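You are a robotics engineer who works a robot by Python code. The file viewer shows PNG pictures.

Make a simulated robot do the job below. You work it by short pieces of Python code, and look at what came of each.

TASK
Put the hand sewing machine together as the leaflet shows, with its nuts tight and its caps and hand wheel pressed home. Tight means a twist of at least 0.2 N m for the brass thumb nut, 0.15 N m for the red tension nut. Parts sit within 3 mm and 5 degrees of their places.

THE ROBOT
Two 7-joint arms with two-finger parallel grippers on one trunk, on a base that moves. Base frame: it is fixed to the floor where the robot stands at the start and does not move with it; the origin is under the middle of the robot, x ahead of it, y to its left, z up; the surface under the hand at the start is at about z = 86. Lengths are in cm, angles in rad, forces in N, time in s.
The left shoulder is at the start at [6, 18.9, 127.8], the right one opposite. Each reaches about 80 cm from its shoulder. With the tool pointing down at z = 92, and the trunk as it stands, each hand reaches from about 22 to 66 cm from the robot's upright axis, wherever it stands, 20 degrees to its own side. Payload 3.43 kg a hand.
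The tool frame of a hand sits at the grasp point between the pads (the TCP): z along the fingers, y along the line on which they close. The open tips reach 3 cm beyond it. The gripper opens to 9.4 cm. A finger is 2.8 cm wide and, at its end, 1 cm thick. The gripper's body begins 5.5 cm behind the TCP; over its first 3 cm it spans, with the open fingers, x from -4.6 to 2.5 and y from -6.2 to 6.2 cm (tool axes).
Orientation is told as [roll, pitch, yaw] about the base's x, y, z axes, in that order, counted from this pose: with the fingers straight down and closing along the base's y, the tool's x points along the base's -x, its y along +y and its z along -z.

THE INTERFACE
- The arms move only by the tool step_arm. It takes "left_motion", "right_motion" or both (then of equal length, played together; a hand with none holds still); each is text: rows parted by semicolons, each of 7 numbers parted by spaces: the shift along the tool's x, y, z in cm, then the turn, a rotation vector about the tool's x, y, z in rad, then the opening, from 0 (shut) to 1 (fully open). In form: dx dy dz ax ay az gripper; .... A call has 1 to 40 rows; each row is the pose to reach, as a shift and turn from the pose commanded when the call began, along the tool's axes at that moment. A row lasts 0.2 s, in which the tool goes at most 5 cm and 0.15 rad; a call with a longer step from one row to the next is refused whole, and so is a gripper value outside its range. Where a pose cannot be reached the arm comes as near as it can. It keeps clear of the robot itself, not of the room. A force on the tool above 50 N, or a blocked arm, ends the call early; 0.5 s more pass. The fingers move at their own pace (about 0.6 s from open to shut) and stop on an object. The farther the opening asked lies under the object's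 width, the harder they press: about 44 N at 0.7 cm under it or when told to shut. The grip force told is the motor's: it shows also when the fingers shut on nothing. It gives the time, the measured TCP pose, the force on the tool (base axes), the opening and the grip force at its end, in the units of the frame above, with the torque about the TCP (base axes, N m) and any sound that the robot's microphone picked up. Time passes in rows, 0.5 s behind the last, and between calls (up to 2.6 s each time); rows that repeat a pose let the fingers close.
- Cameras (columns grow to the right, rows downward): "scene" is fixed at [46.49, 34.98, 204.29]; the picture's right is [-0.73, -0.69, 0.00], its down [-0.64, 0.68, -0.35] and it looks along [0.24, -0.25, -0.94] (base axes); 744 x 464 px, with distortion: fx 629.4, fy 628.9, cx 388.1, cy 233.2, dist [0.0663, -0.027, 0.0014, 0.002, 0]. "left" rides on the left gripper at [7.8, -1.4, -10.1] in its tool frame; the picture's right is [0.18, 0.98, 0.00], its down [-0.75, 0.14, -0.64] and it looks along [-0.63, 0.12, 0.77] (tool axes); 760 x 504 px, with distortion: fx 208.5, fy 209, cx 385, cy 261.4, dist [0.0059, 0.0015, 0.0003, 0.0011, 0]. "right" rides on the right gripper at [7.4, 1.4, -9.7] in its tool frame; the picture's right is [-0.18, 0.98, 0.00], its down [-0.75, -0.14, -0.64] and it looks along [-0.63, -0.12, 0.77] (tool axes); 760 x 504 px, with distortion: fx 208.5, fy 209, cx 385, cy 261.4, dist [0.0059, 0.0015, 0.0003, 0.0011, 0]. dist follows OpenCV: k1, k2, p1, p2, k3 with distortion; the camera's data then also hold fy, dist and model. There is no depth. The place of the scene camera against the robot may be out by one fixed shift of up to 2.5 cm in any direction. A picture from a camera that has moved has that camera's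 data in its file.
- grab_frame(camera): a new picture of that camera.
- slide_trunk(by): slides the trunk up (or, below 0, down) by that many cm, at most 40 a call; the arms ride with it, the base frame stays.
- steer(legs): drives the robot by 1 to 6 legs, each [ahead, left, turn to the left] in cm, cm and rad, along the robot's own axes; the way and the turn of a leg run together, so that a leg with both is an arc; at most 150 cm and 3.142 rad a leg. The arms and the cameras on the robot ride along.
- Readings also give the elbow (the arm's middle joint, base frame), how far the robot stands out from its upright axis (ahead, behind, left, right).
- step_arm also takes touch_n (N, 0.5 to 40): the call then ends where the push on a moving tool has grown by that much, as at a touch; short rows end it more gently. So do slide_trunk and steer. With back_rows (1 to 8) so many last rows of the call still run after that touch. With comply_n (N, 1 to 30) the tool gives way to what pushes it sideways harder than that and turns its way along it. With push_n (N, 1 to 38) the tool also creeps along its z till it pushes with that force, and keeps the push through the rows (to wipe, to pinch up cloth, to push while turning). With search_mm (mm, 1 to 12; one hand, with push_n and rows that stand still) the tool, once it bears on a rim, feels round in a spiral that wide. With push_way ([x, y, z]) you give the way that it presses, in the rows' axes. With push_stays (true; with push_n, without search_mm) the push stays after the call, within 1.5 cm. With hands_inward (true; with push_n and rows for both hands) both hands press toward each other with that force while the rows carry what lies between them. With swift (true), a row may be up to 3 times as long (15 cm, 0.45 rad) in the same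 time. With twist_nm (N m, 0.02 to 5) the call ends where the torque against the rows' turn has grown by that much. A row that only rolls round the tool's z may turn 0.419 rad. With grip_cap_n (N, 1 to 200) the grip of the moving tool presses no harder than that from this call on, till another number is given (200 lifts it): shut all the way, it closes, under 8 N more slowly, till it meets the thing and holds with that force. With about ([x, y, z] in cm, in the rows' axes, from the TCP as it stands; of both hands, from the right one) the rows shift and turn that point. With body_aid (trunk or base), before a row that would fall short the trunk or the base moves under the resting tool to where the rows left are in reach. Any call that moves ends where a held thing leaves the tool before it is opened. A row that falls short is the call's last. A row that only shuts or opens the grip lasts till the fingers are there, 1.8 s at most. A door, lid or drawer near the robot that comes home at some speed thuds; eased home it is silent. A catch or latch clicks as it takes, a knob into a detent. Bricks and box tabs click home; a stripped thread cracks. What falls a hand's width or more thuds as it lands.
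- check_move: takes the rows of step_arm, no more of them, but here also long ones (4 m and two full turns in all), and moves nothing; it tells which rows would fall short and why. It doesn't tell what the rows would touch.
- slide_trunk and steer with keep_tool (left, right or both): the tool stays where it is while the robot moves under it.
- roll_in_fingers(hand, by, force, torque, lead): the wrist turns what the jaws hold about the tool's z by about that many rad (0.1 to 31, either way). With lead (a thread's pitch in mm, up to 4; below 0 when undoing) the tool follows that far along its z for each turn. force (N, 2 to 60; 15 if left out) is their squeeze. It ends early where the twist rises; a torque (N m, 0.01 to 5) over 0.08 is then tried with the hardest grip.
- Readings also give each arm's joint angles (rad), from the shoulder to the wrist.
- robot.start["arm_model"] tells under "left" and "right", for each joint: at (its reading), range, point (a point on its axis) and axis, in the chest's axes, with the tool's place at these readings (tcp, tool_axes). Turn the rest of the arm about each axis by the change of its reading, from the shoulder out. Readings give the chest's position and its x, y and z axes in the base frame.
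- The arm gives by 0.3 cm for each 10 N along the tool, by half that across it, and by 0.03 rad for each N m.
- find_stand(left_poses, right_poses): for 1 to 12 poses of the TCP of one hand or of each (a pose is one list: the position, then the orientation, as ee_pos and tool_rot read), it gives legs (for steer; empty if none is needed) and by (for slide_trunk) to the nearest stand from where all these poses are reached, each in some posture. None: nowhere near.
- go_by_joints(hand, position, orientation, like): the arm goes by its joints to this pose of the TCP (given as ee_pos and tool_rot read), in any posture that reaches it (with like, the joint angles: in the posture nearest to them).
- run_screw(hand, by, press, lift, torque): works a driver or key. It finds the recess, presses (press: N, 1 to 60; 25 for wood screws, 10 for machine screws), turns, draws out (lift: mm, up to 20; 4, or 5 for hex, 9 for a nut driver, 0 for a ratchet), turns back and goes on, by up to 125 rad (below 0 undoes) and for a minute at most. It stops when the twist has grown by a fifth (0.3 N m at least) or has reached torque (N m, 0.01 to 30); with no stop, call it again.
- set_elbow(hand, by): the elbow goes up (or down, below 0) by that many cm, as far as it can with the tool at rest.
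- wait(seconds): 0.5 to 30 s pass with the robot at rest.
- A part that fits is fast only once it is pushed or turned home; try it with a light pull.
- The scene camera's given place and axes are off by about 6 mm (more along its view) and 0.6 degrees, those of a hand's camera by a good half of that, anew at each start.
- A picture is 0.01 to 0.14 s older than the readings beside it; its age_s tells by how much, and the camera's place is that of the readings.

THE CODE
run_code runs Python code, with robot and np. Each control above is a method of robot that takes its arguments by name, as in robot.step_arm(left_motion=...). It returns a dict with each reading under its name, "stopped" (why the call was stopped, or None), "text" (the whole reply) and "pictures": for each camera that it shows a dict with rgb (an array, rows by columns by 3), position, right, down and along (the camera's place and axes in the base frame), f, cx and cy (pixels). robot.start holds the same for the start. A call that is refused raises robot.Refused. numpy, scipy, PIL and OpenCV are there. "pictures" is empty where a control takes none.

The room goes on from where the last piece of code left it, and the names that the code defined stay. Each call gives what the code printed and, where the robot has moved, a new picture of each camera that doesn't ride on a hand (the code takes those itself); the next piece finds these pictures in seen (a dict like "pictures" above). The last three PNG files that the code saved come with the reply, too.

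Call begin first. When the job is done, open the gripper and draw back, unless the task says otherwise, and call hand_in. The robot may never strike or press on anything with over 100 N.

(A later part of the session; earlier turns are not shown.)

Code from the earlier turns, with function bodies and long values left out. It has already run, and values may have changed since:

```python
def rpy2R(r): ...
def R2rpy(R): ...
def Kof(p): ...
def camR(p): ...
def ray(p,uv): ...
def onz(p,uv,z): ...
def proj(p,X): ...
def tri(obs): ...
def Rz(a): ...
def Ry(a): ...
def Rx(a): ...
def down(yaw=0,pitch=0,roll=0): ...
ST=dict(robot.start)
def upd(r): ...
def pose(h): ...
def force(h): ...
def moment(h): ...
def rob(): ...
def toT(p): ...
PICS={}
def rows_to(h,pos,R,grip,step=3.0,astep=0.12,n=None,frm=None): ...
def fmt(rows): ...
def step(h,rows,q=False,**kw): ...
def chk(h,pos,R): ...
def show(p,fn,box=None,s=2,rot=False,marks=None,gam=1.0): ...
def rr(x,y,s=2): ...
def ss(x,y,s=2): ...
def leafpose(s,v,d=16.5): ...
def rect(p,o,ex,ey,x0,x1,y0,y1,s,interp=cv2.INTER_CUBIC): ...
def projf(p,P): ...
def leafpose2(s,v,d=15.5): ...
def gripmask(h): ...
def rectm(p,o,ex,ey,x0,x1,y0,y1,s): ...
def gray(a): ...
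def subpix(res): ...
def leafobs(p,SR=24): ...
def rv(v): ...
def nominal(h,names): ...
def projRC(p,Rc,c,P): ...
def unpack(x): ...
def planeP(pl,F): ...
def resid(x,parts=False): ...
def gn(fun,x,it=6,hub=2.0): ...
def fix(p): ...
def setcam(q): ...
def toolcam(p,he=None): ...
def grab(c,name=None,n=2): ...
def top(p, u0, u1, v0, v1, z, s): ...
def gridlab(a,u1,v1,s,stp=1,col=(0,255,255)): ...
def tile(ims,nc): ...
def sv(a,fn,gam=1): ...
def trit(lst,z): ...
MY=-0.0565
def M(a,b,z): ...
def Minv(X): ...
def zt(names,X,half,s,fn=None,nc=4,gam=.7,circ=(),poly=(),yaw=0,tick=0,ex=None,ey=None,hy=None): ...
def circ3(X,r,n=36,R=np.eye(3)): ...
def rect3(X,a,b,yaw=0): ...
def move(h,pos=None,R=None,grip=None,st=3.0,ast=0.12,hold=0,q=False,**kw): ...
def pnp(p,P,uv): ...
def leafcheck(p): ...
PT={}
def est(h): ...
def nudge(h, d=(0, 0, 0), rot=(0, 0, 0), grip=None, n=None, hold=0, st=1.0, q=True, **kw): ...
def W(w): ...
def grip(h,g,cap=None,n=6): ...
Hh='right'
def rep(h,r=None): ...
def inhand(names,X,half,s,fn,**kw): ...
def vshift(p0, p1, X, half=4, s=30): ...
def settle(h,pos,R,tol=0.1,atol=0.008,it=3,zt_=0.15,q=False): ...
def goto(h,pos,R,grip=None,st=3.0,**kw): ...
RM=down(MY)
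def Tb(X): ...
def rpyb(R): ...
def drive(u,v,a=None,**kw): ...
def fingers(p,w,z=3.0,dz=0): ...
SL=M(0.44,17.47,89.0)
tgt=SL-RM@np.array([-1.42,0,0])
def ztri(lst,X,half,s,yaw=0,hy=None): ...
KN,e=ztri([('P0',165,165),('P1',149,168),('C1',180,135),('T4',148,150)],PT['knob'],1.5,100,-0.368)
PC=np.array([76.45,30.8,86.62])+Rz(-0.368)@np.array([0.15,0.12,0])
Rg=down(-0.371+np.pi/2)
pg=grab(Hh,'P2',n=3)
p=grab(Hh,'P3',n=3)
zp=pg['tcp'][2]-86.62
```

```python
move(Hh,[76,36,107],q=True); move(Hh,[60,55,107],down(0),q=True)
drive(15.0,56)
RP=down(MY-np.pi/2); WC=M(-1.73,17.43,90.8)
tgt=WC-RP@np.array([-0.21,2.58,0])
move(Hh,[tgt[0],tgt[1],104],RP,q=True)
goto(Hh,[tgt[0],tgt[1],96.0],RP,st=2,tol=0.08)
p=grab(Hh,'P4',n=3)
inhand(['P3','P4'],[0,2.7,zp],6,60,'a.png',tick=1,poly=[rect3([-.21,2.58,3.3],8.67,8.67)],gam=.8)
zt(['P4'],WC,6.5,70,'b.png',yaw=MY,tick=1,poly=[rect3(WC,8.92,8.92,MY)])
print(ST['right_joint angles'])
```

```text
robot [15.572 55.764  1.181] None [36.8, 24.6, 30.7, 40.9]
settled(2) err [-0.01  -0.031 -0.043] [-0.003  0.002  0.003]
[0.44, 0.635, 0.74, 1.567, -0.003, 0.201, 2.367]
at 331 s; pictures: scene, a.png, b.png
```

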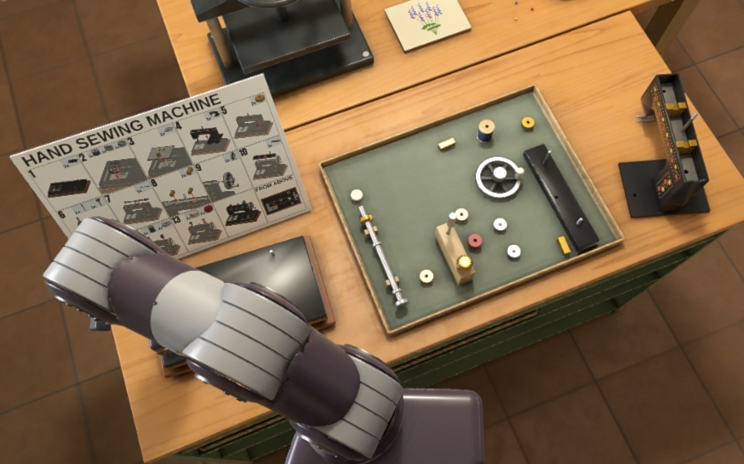

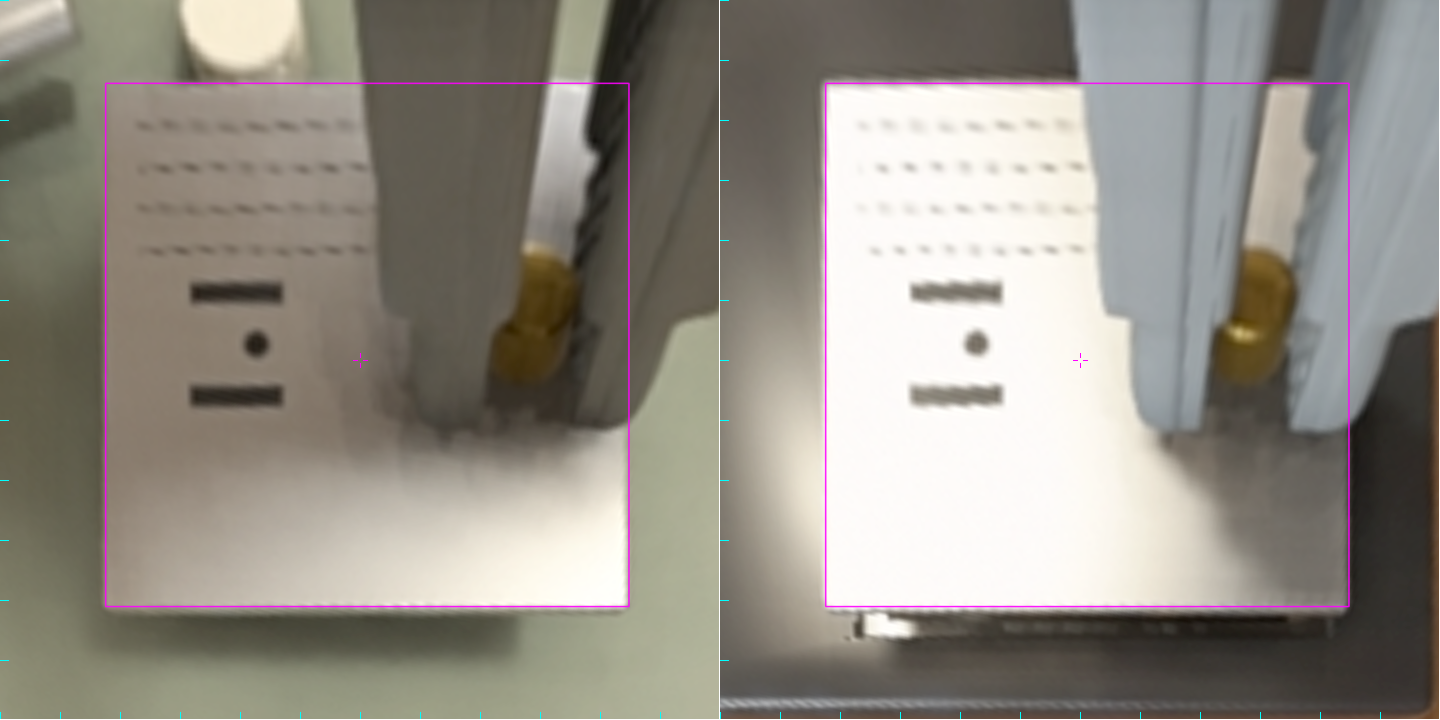

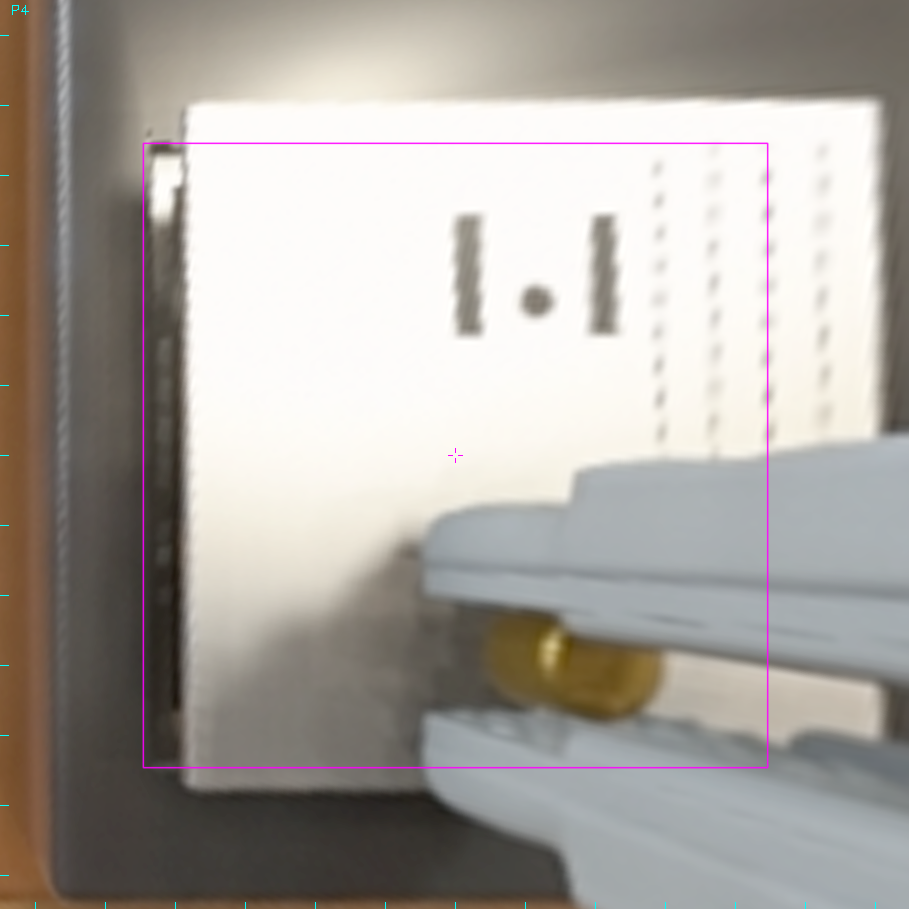

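```python
WC=M(-1.73,17.39,90.8); tgt=WC-RP@np.array([-0.21,2.58,0])
goto(Hh,[tgt[0],tgt[1],94.9],RP,st=0.5,tol=0.07,atol=0.005)
r=nudge(Hh,[0,0,-1.2],st=0.1,touch_n=4,q=False)
p=grab(Hh,'P5',n=3); print(p['tcp']-tgt,p['tcp'])
zt(['P5'],WC,6,80,'b.png',yaw=MY,tick=1,poly=[rect3(WC,8.92,8.92,MY)])
```

```text
settled(1) err [-0.041 -0.048  0.081] [ 0.001 -0.002 -0.004]
right t=334.7 p=[60.59 77.12 94.66] rpy=[ 0.003 -0.    -1.632] F=[ 1.3  0.2 -2. ] M=[-0.02  0.01 -0.04] w=1.32 g=43.8 | stopped in row 6 (right hand): the force on the tool changed by as much as was asked; the commanded pose now lies on the row's line, as far along as the tool got
[-0.019  0.008  3.789] [60.592 77.043 94.589]
at 335 s; pictures: scene, b.png
```

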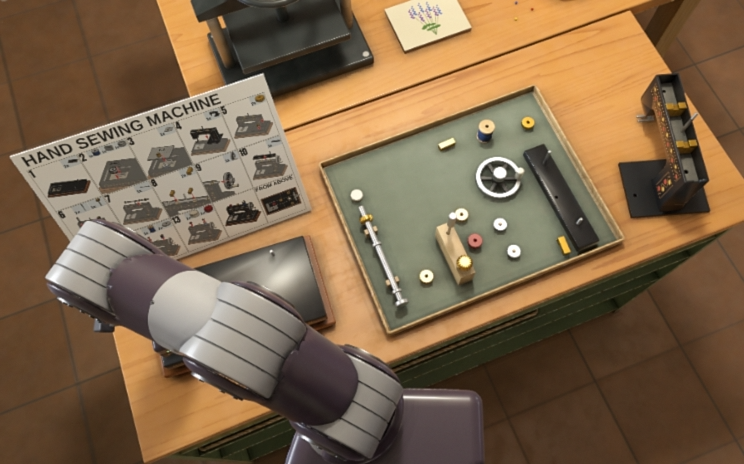

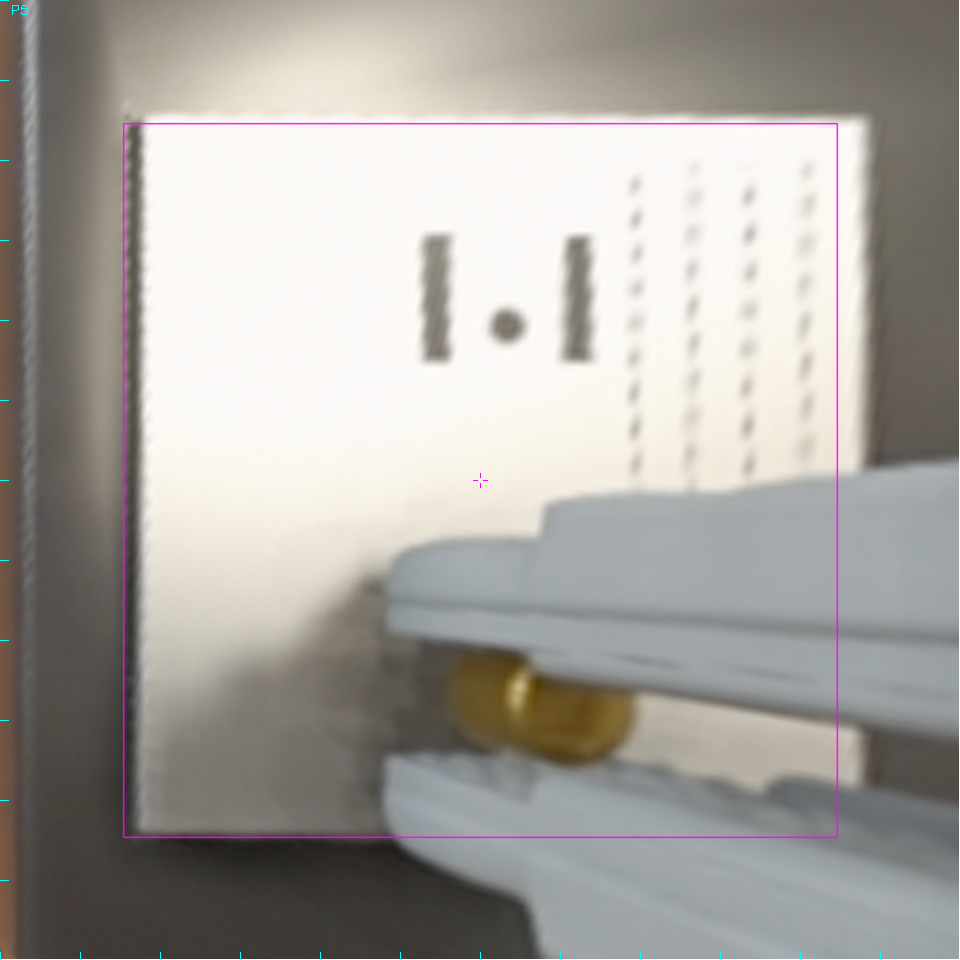

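```python
r=step(Hh,[[0,0,0,0,0,0,0]]*5,push_n=6,search_mm=2)
p=grab(Hh,'P5',n=3); print(p['tcp']-tgt,p['tcp'])
zt(['P5'],WC,6,80,'b.png',yaw=MY,tick=1,poly=[rect3(WC,8.92,8.92,MY)])
```

```text
right t=341.6 p=[60.73 77.08 94.38] rpy=[-0.004 -0.002 -1.625] F=[-3.8  2.5 -1.3] M=[0.05 0.12 0.06] w=1.32 g=44.0 | the right tool went since the first touch: [-0.05, -0.06, -0.4] / stopped in row 5 (right hand): it sank and bears again, or is held from two sides; the commanded pose is now the measured one
[ 0.007 -0.     3.472] [60.618 77.035 94.272]
at 342 s; pictures: scene, b.png
```

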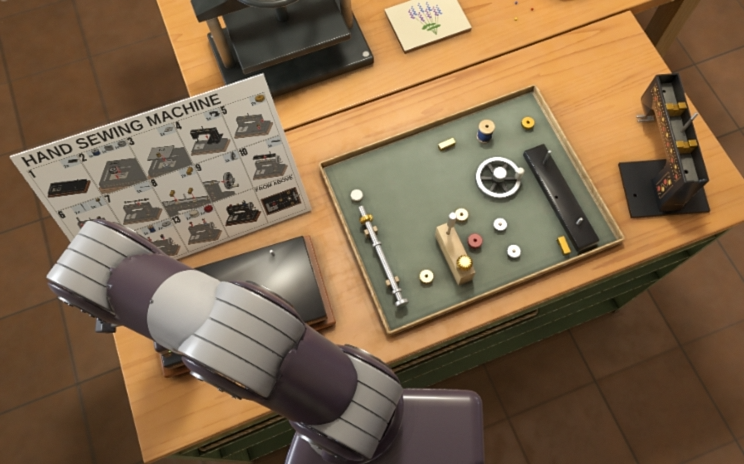

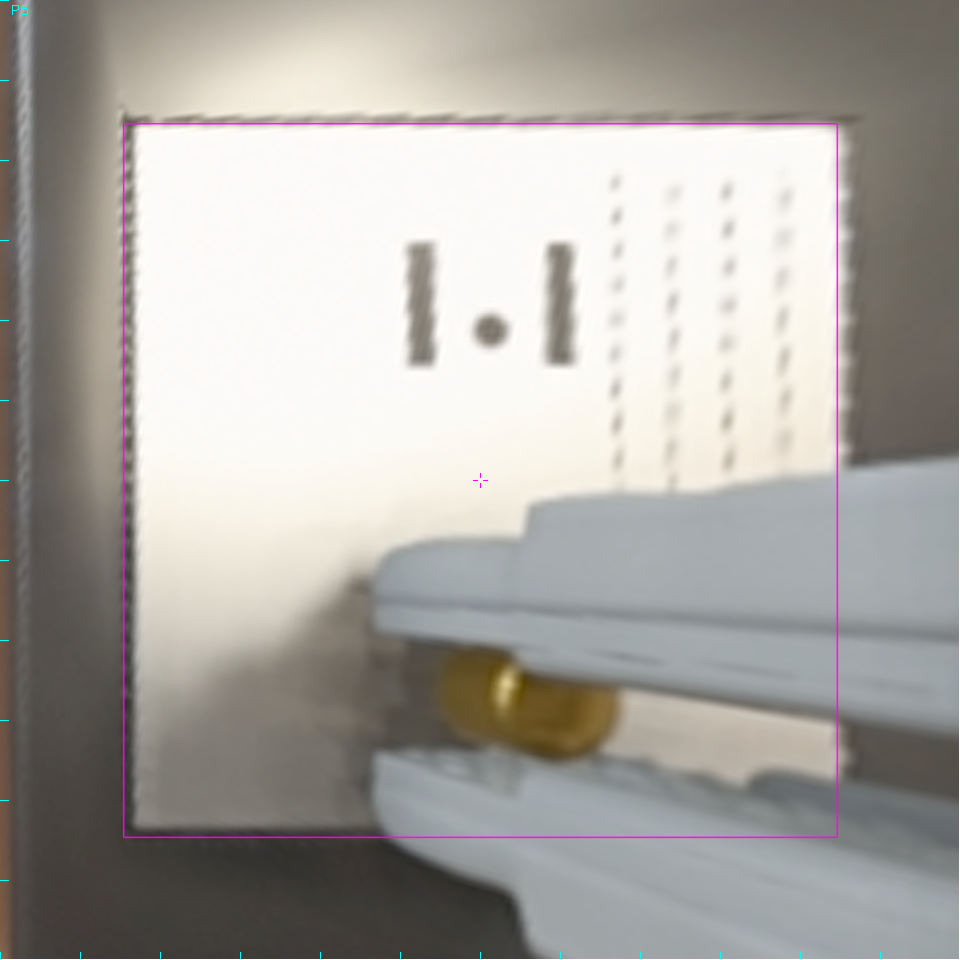

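```python
grip(Hh,W(3.0),n=4)
nudge(Hh,[0,0,4],q=False)
move(Hh,[66,74,99],RM,q=True,grip=1.0,hold=2); grab(Hh,'P6',n=3)
move(Hh,[64,62,99],down(-1.5),q=True,hold=2); grab(Hh,'P7',n=3)
move(Hh,[64,62,99],down(1.5),q=True,hold=2); grab(Hh,'P8',n=3)
move(Hh,[71,60,99],down(0),q=True,hold=2); grab(Hh,'P9',n=3)
move(Hh,[64,57,99],down(0),q=True,hold=2); grab(Hh,'P10',n=3)
zt(['P6','P8'],WC+[0,0,.1],6,55,'b.png',yaw=MY,tick=1)
SF=M(-6,0,93.2);SB=M(6,0,93.2)
a=zt(['P6','P7','P8','P9','P10'],SF,1.2,120,None,yaw=MY,tick=.5,nc=5,circ=[.3]);b=zt(['P6','P7','P8','P9','P10'],SB,1.2,120,None,yaw=MY,tick=.5,nc=5,circ=[.3])
sv(np.vstack([b,a]),'a.png')
```

```text
right t=343.2 p=[60.72 77.16 94.28] rpy=[-0.004 -0.002 -1.625] F=[-0.4 -0.3  0.7] M=[ 0.   -0.03 -0.02] w=3.0 g=0.1
right t=344.5 p=[60.54 77.03 98.41] rpy=[-0.004 -0.002 -1.625] F=[ 0.5 -0.5  0.1] M=[ 0.01 -0.   -0.01] w=3.0 g=0.1
at 361 s; pictures: scene, b.png, a.png
```

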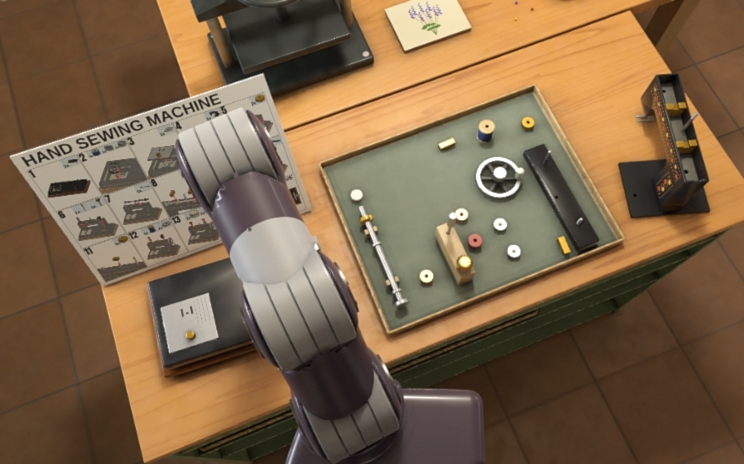

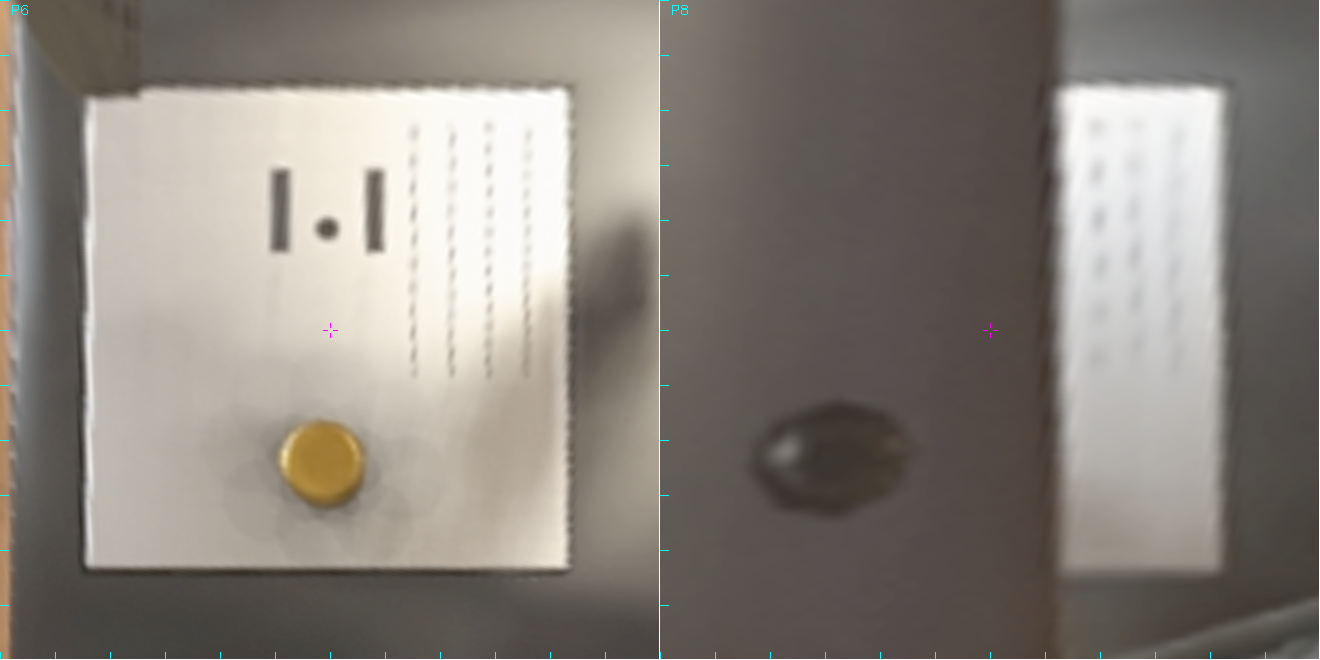

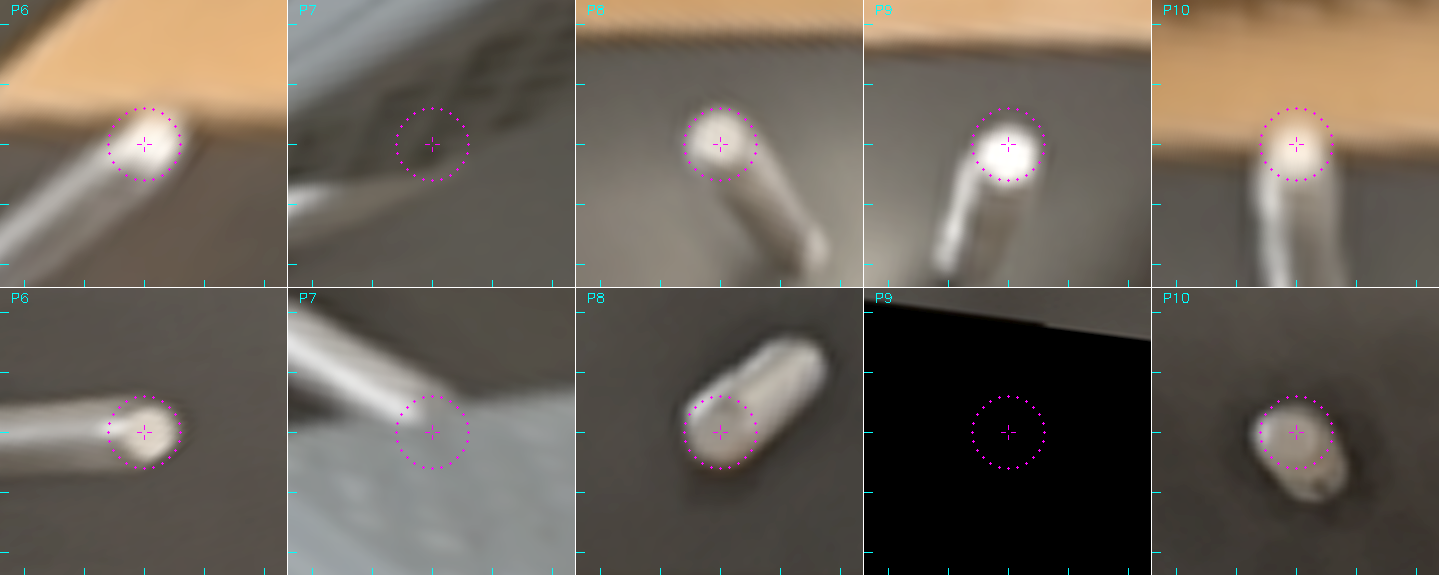

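```python
move(Hh,[62,60,116],down(0),q=True)
drive(15.2,-8)
rep(Hh)
for i,(c,y) in enumerate([((66,-8,116),0),((66,-22,116),0),((76,-22,116),0)]):
    move(Hh,c,down(y),q=True,hold=2); grab(Hh,f'G{i}',n=3)
show(PICS['G0'],'r.png',box=(180,0,580,300),s=3.5,rot=True,gam=.6)
sv(tile([gridlab(top(PICS[f'G{i}'],48,80,-34,-8,99,19),80,-8,19,2) for i in (0,1,2)],3),'a.png',.6)
```

```text
robot [14.851 -8.328  1.184] None [32.2, 26.2, 30.7, 46.8]
right t=366.8 p=[ 61.75  -2.96 116.05] rpy=[ 0.     0.001 -0.002] F=[ 0.   0.1 -0.8] M=[ 0.   -0.03  0.03] w=9.41 g=0.1
at 371 s; pictures: scene, r.png, a.png
```

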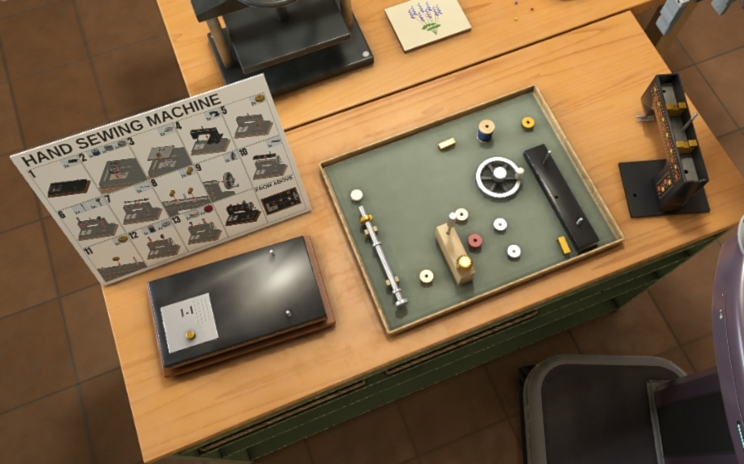

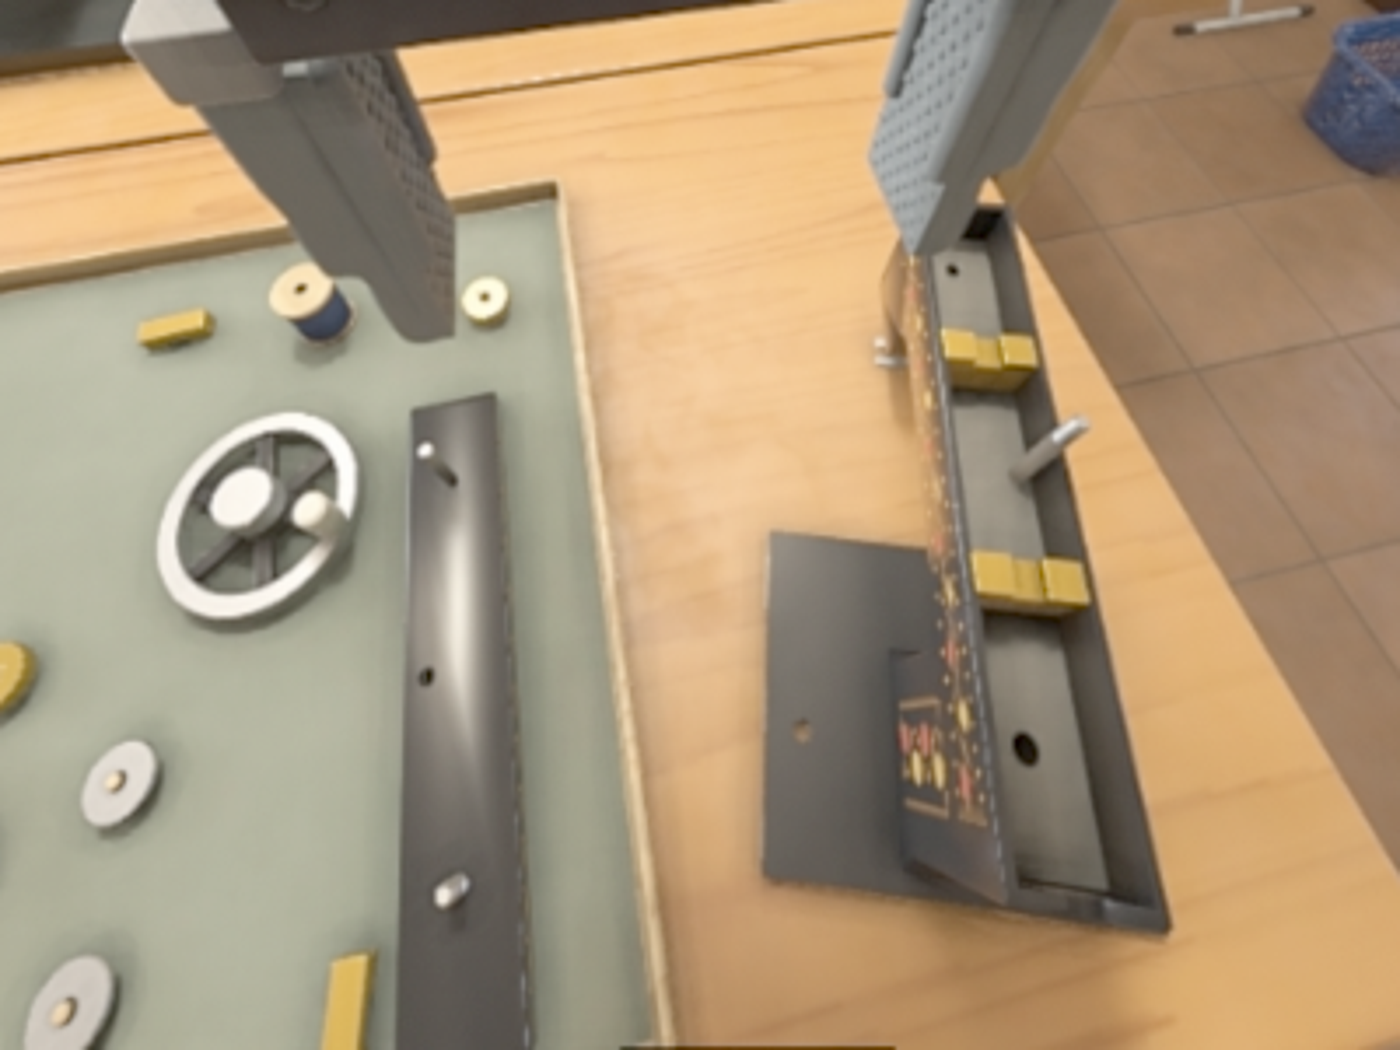

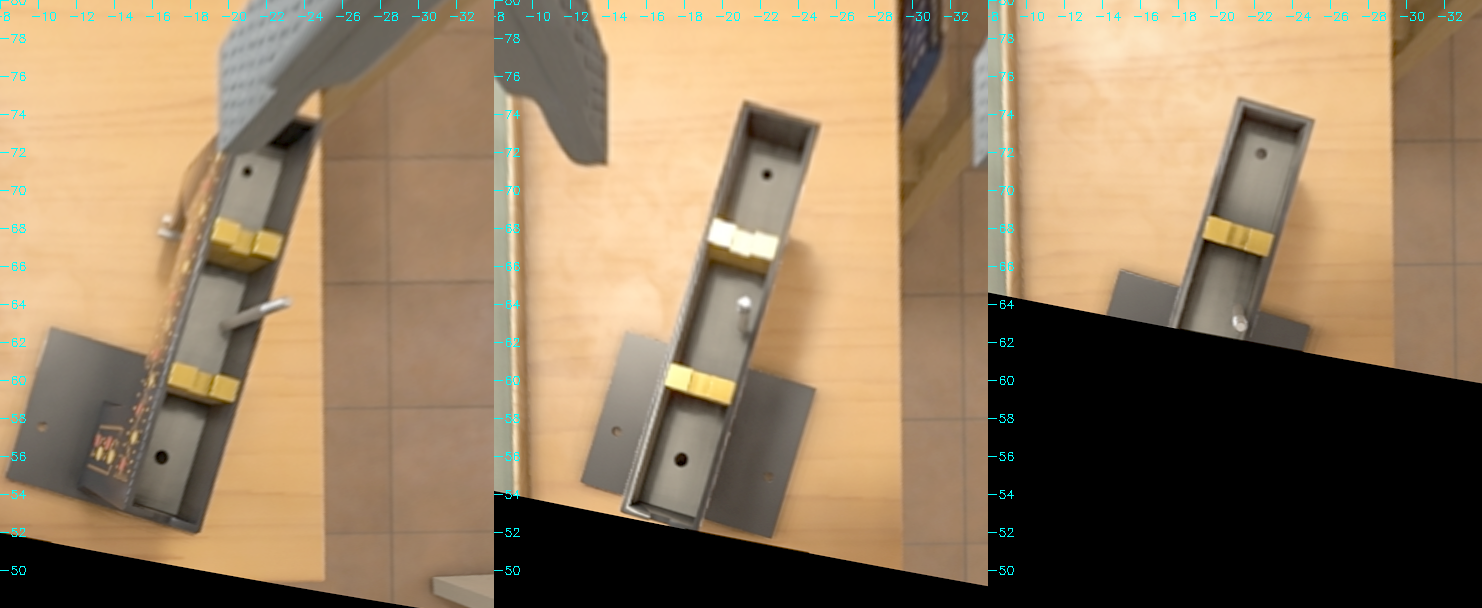

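```python
def g3(l): return trit([(f'G{i}',80-y/19,-8-x/19) for i,x,y in l],99)
GP={}
for k,l in {'stud':[(0,288,302),(1,250,302),(2,252,323)],'nhole':[(0,247,171),(1,273,174),(2,273,153)],'ghole':[(0,161,457),(1,187,459)],'holeL':[(0,42,426),(1,122,431)],'cFR':[(0,321,120),(1,326,124),(2,326,120)],'cNR':[(0,199,533),(1,204,529)],'cFL':[(1,251,101),(2,251,98)],'footFL':[(0,51,328),(1,132,332),(2,132,270)]}.items():
    GP[k],e=g3(l); print(k,GP[k],e)
YB=-0.295
for i,(c,y) in enumerate([((62,-18,110),YB),((73,-22,110),YB),((62,-20,110),YB+np.pi/2),((64,-18,110),YB-np.pi/2)]):
    if i==3: move(Hh,c,down(YB),q=True)
    move(Hh,c,down(y),q=True,hold=2); grab(Hh,f'G{i+3}',n=3)
BC=np.array([63.3,-20,99])
zt([f'G{i}' for i in(3,4,5,6)],BC,6,32,'a.png',yaw=YB,tick=1,hy=13,gam=.55)
show(PICS['G6'],'r.png',box=(150,0,650,300),s=3,rot=True,gam=.6)
```

```text
stud [ 63.44  -21.162 102.186] [1.  1.2 2.4]
nhole [ 72.405 -22.595  95.865] [0.2 0.3 0.1]
ghole [ 55.686 -17.552  95.946] [0.3 0.3]
holeL [ 57.293 -11.771  86.874] [0.5 0.6]
cFR [ 73.84  -25.232  98.495] [0.7 0.4 0.5]
cNR [ 51.944 -18.696  98.47 ] [2.  2.1]
cFL [ 74.953 -21.223  98.567] [0. 0.]
footFL [ 64.823 -12.482  86.478] [0.2 0.3 0.4]
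at 384 s; pictures: scene, a.png, r.png
```

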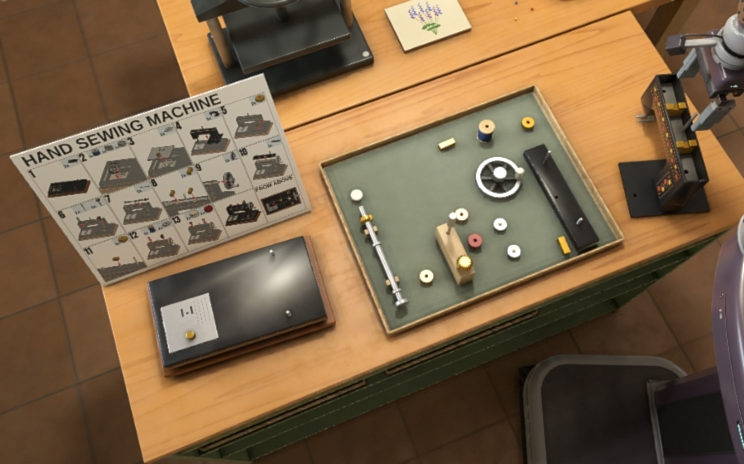

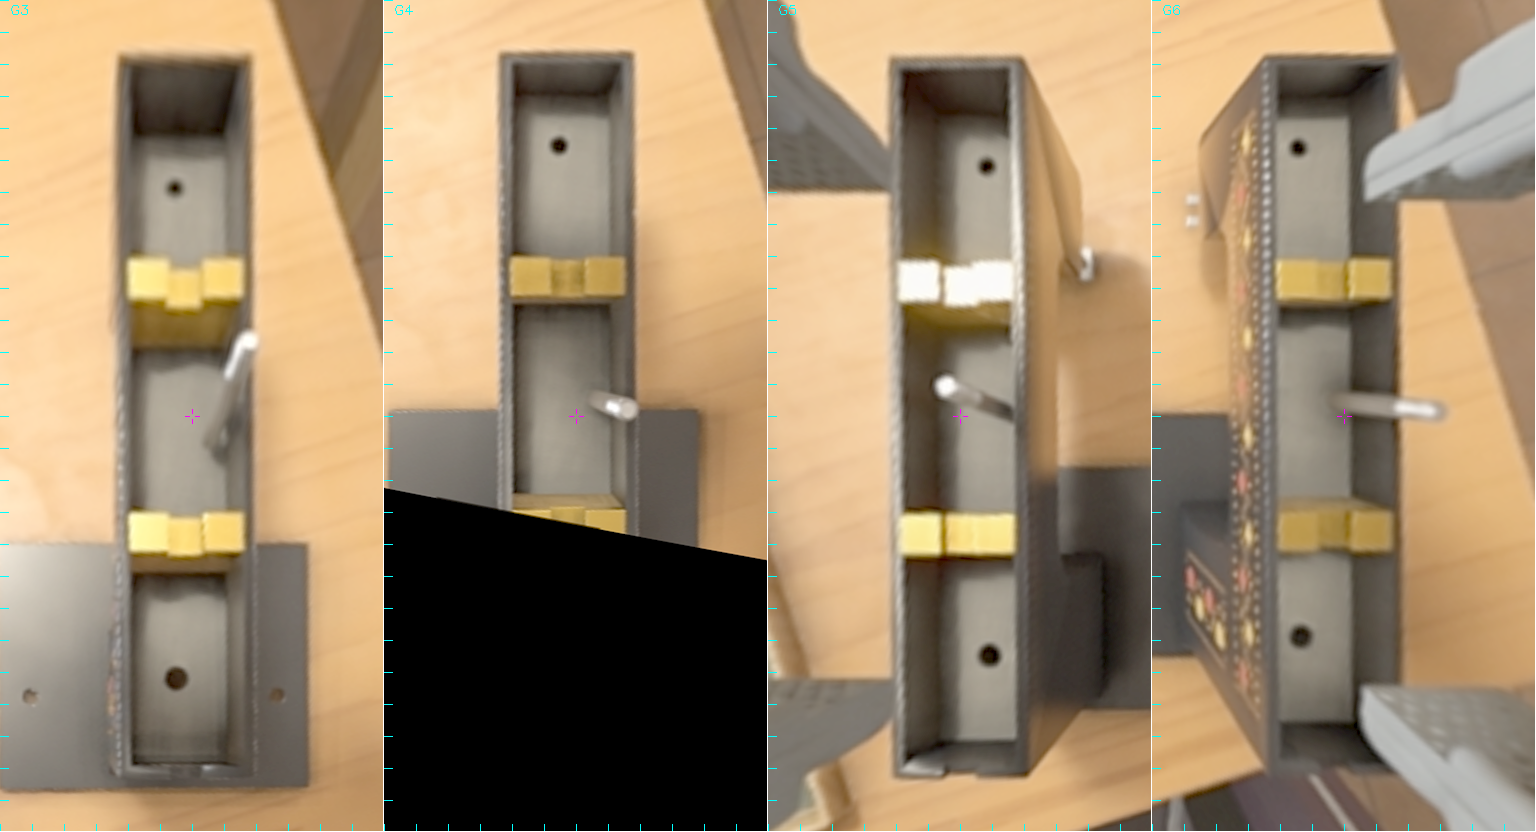

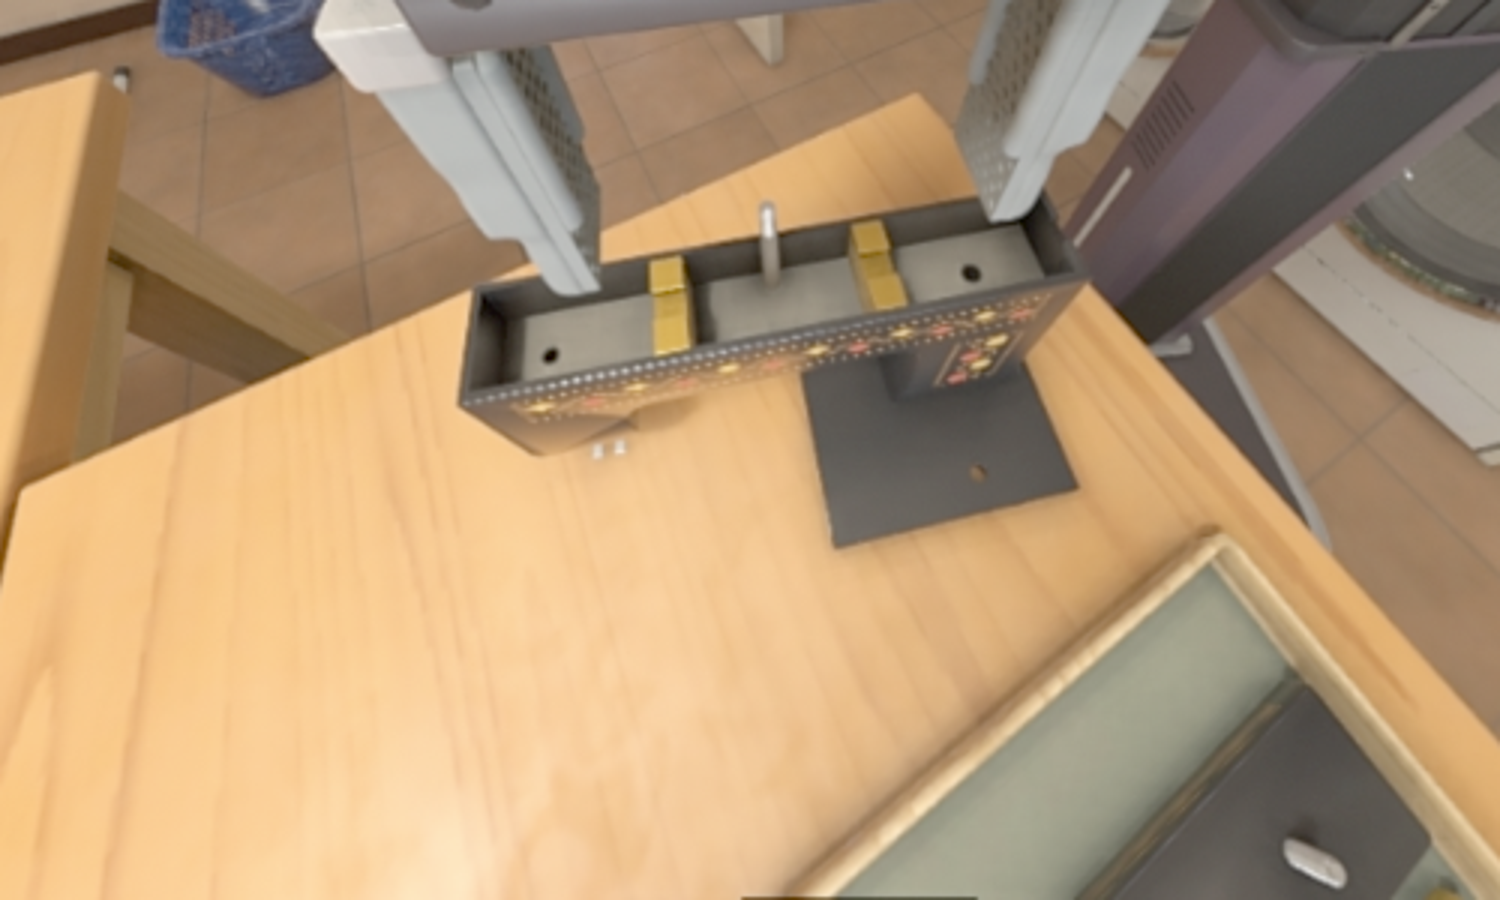

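```python
def gz(l): return ztri([(f'G{i}',x,y) for i,x,y in l],BC,6,32,YB,13)
for k,l in {'nhole':[(3,175,187),(4,175,146),(5,219,166),(6,147,147)],'ghole':[(3,176,678),(5,222,655),(6,149,636)],'stud':[(3,249,341),(4,245,408),(5,176,384),(6,287,410)],'b1L':[(3,148,279),(4,146,276),(5,150,281),(6,143,280)],'b1R':[(3,223,279),(4,221,276),(6,218,279)],'b2L':[(3,149,532),(5,152,534),(6,146,531)],'b2R':[(3,224,532),(6,221,530)],'cFL':[(3,119,56),(4,116,53),(5,122,57),(6,112,57)],'cFR':[(3,252,55),(4,250,52),(5,254,58),(6,246,56)]}.items():
    GP[k],e=gz(l); print(k,GP[k],e)
hl=onz(PICS['G3'],projf(PICS['G3'],BC+Rz(YB)@np.array([13-696/32,6-30/32,0])),86.6)
hr=onz(PICS['G3'],projf(PICS['G3'],BC+Rz(YB)@np.array([13-695/32,6-277/32,0])),86.6)
print(hl,hr,np.linalg.norm(hl-hr))
a=zt(['G0','G1','G3','G6','G5'],hl,1.2,120,None,yaw=YB,tick=.5,nc=5,circ=[.38]);b=zt(['G0','G1','G3','G6','G5'],hr,1.2,120,None,yaw=YB,tick=.5,nc=5,circ=[.38])
sv(np.vstack([a,b]),'a.png')
d=GP['nhole']-GP['ghole']; print(np.arctan2(d[1],d[0]))
BO=(hl+hr)/2; BO[2]=86; BY=YB-np.pi/2
for k in GP: print(k,Rz(-BY)@(GP[k]-BO))
zt(['T3','G0','G6','T2'],BO+Rz(BY)@np.array([-2.1,9,8]),14,28,'b.png',ex=Rz(BY)@[0,-1,0],ey=[0,0,-1],tick=1,hy=10,nc=2,gam=.55)
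```

```text
nhole [ 72.291 -22.493  96.116] [0.5 0.3 0.5 0.2]
ghole [ 55.679 -17.54   96.053] [0.7 0.6 0.2]
stud [ 63.41  -21.05  102.404] [0.4 1.3 0.7 0.4]
b1L [ 67.859 -19.91   98.814] [0.6 0.8 0.4 0.7]
b1R [ 67.198 -22.176  98.823] [0.5 0.5 0.6]
b2L [ 60.211 -17.658  98.838] [0.6 0.5 0.3]
b2R [ 59.57  -19.923  98.836] [0.2 0.2]
cFL [ 74.909 -21.08   98.731] [0.6 0.5 0.2 0.9]
cFR [ 73.672 -25.098  98.783] [0.5 0.6 0.6 0.6]
[ 57.376 -11.776  86.6  ] [ 53.906 -23.365  86.6  ] 12.097577030529225
-0.28973576315586996
stud [ 1.07   8.445 16.404]
nhole [-0.132 17.362 10.116]
ghole [-0.04   0.028 10.053]
holeL [-6.03  -0.105  0.874]
cFR [ 1.96  19.44  12.783]
cNR [ 2.151 -3.21  12.47 ]
cFL [-2.244 19.457 12.731]
footFL [-7.539  7.306  0.478]
b1L [-1.314 12.37  12.814]
b1R [ 1.046 12.396 12.823]
b2L [-1.245  4.398 12.838]
b2R [ 1.108  4.444 12.836]
at 384 s; pictures: a.png, b.png
```

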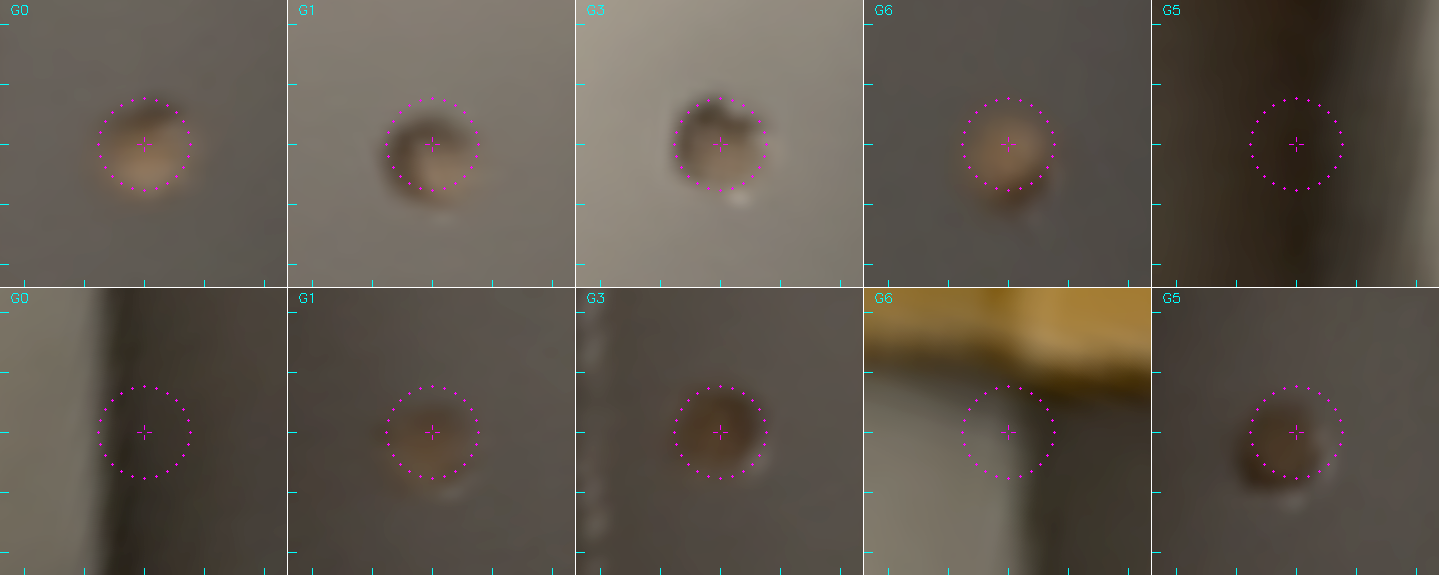

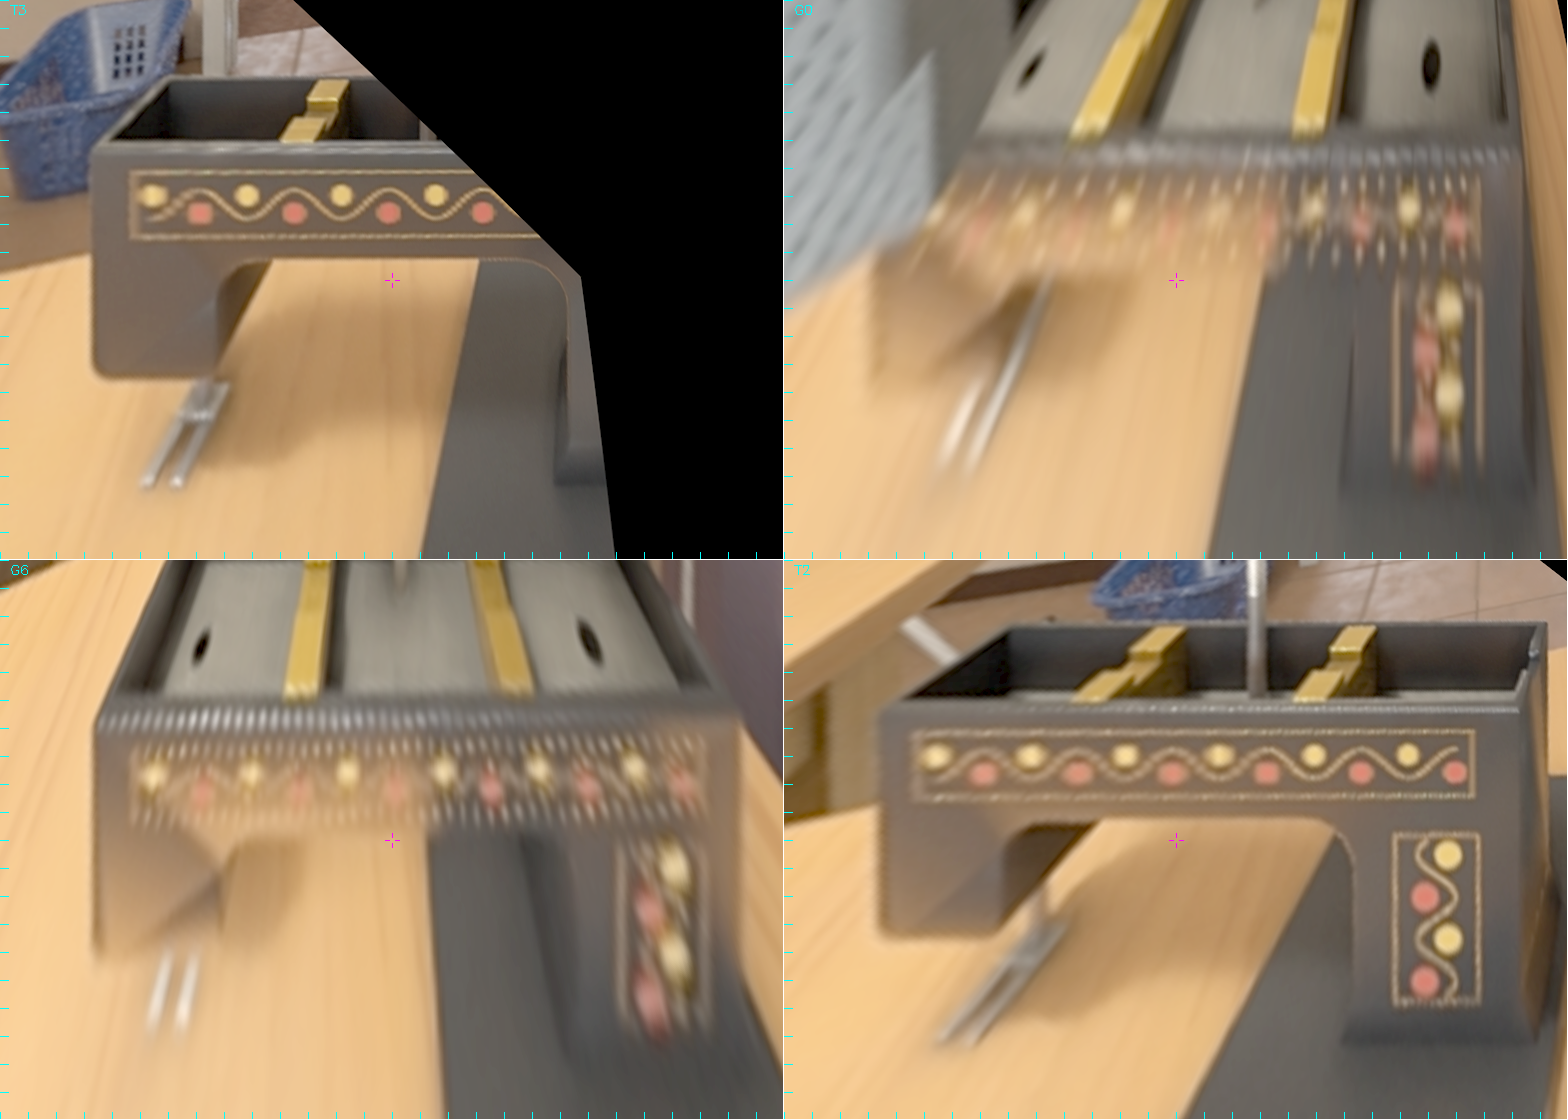

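```python
BO=np.array([55.60,-17.55,86.0]); BY=-0.2897-np.pi/2
def Bw(a,b,h): return BO+Rz(BY)@np.array([a,b,h])
Rg=down(BY+np.pi/2)
move(Hh,[62,-19,110],Rg,grip=W(6.0),q=True)
goto(Hh,Bw(0,5.0,17),Rg,st=2)
g0_=Bw(0,5.0,12.95)
move(Hh,g0_,Rg,st=0.5,touch_n=5,q=True); settle(Hh,g0_,Rg,tol=0.08)
upd(robot.wait(seconds=1)); F0_=force(Hh);M0_=moment(Hh)
grip(Hh,0,cap=200,n=8)
pg=grab(Hh,'H0',n=3); print(Rz(-BY)@(pg['tcp']-BO))
nudge(Hh,[0,0,1.2],st=0.2,hold=5,q=False)
upd(robot.wait(seconds=1)); print(Rz(-BY)@(force(Hh)-F0_),Rz(-BY)@(moment(Hh)-M0_))
p=grab(Hh,'H1',n=3); print(Rz(-BY)@(p['tcp']-BO))
inhand(['H0','H1'],[5,0,12.25],9,40,'a.png',tick=1,gam=.55,poly=[circ3([5,s*6,12.25],.38) for s in(1,-1)])
```

```text
settled(1) err [0.019 0.006 0.004] [-0.002 -0.001 -0.007]
settled(0) err [-0.044 -0.052 -0.005] [ 0.002 -0.     0.002]
right t=394.8 p=[ 60.33 -19.06  98.96] rpy=[ 0.    -0.001 -0.29 ] F=[ 0.1 -2.3 -0.6] M=[-0.36  0.03 -0.07] w=4.85 g=44.1
[ 0.091  4.983 12.93 ]
right t=397.1 p=[ 60.27 -18.85 100.25] rpy=[-0.     0.003 -0.288] F=[ -0.4   1.6 -12.6] M=[ 0.02  0.02 -0.01] w=4.85 g=44.1
[  0.869   0.381 -13.2  ] [-0.005  0.036  0.   ]
[-0.074  4.848 14.247]
at 398 s; pictures: scene, a.png
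```

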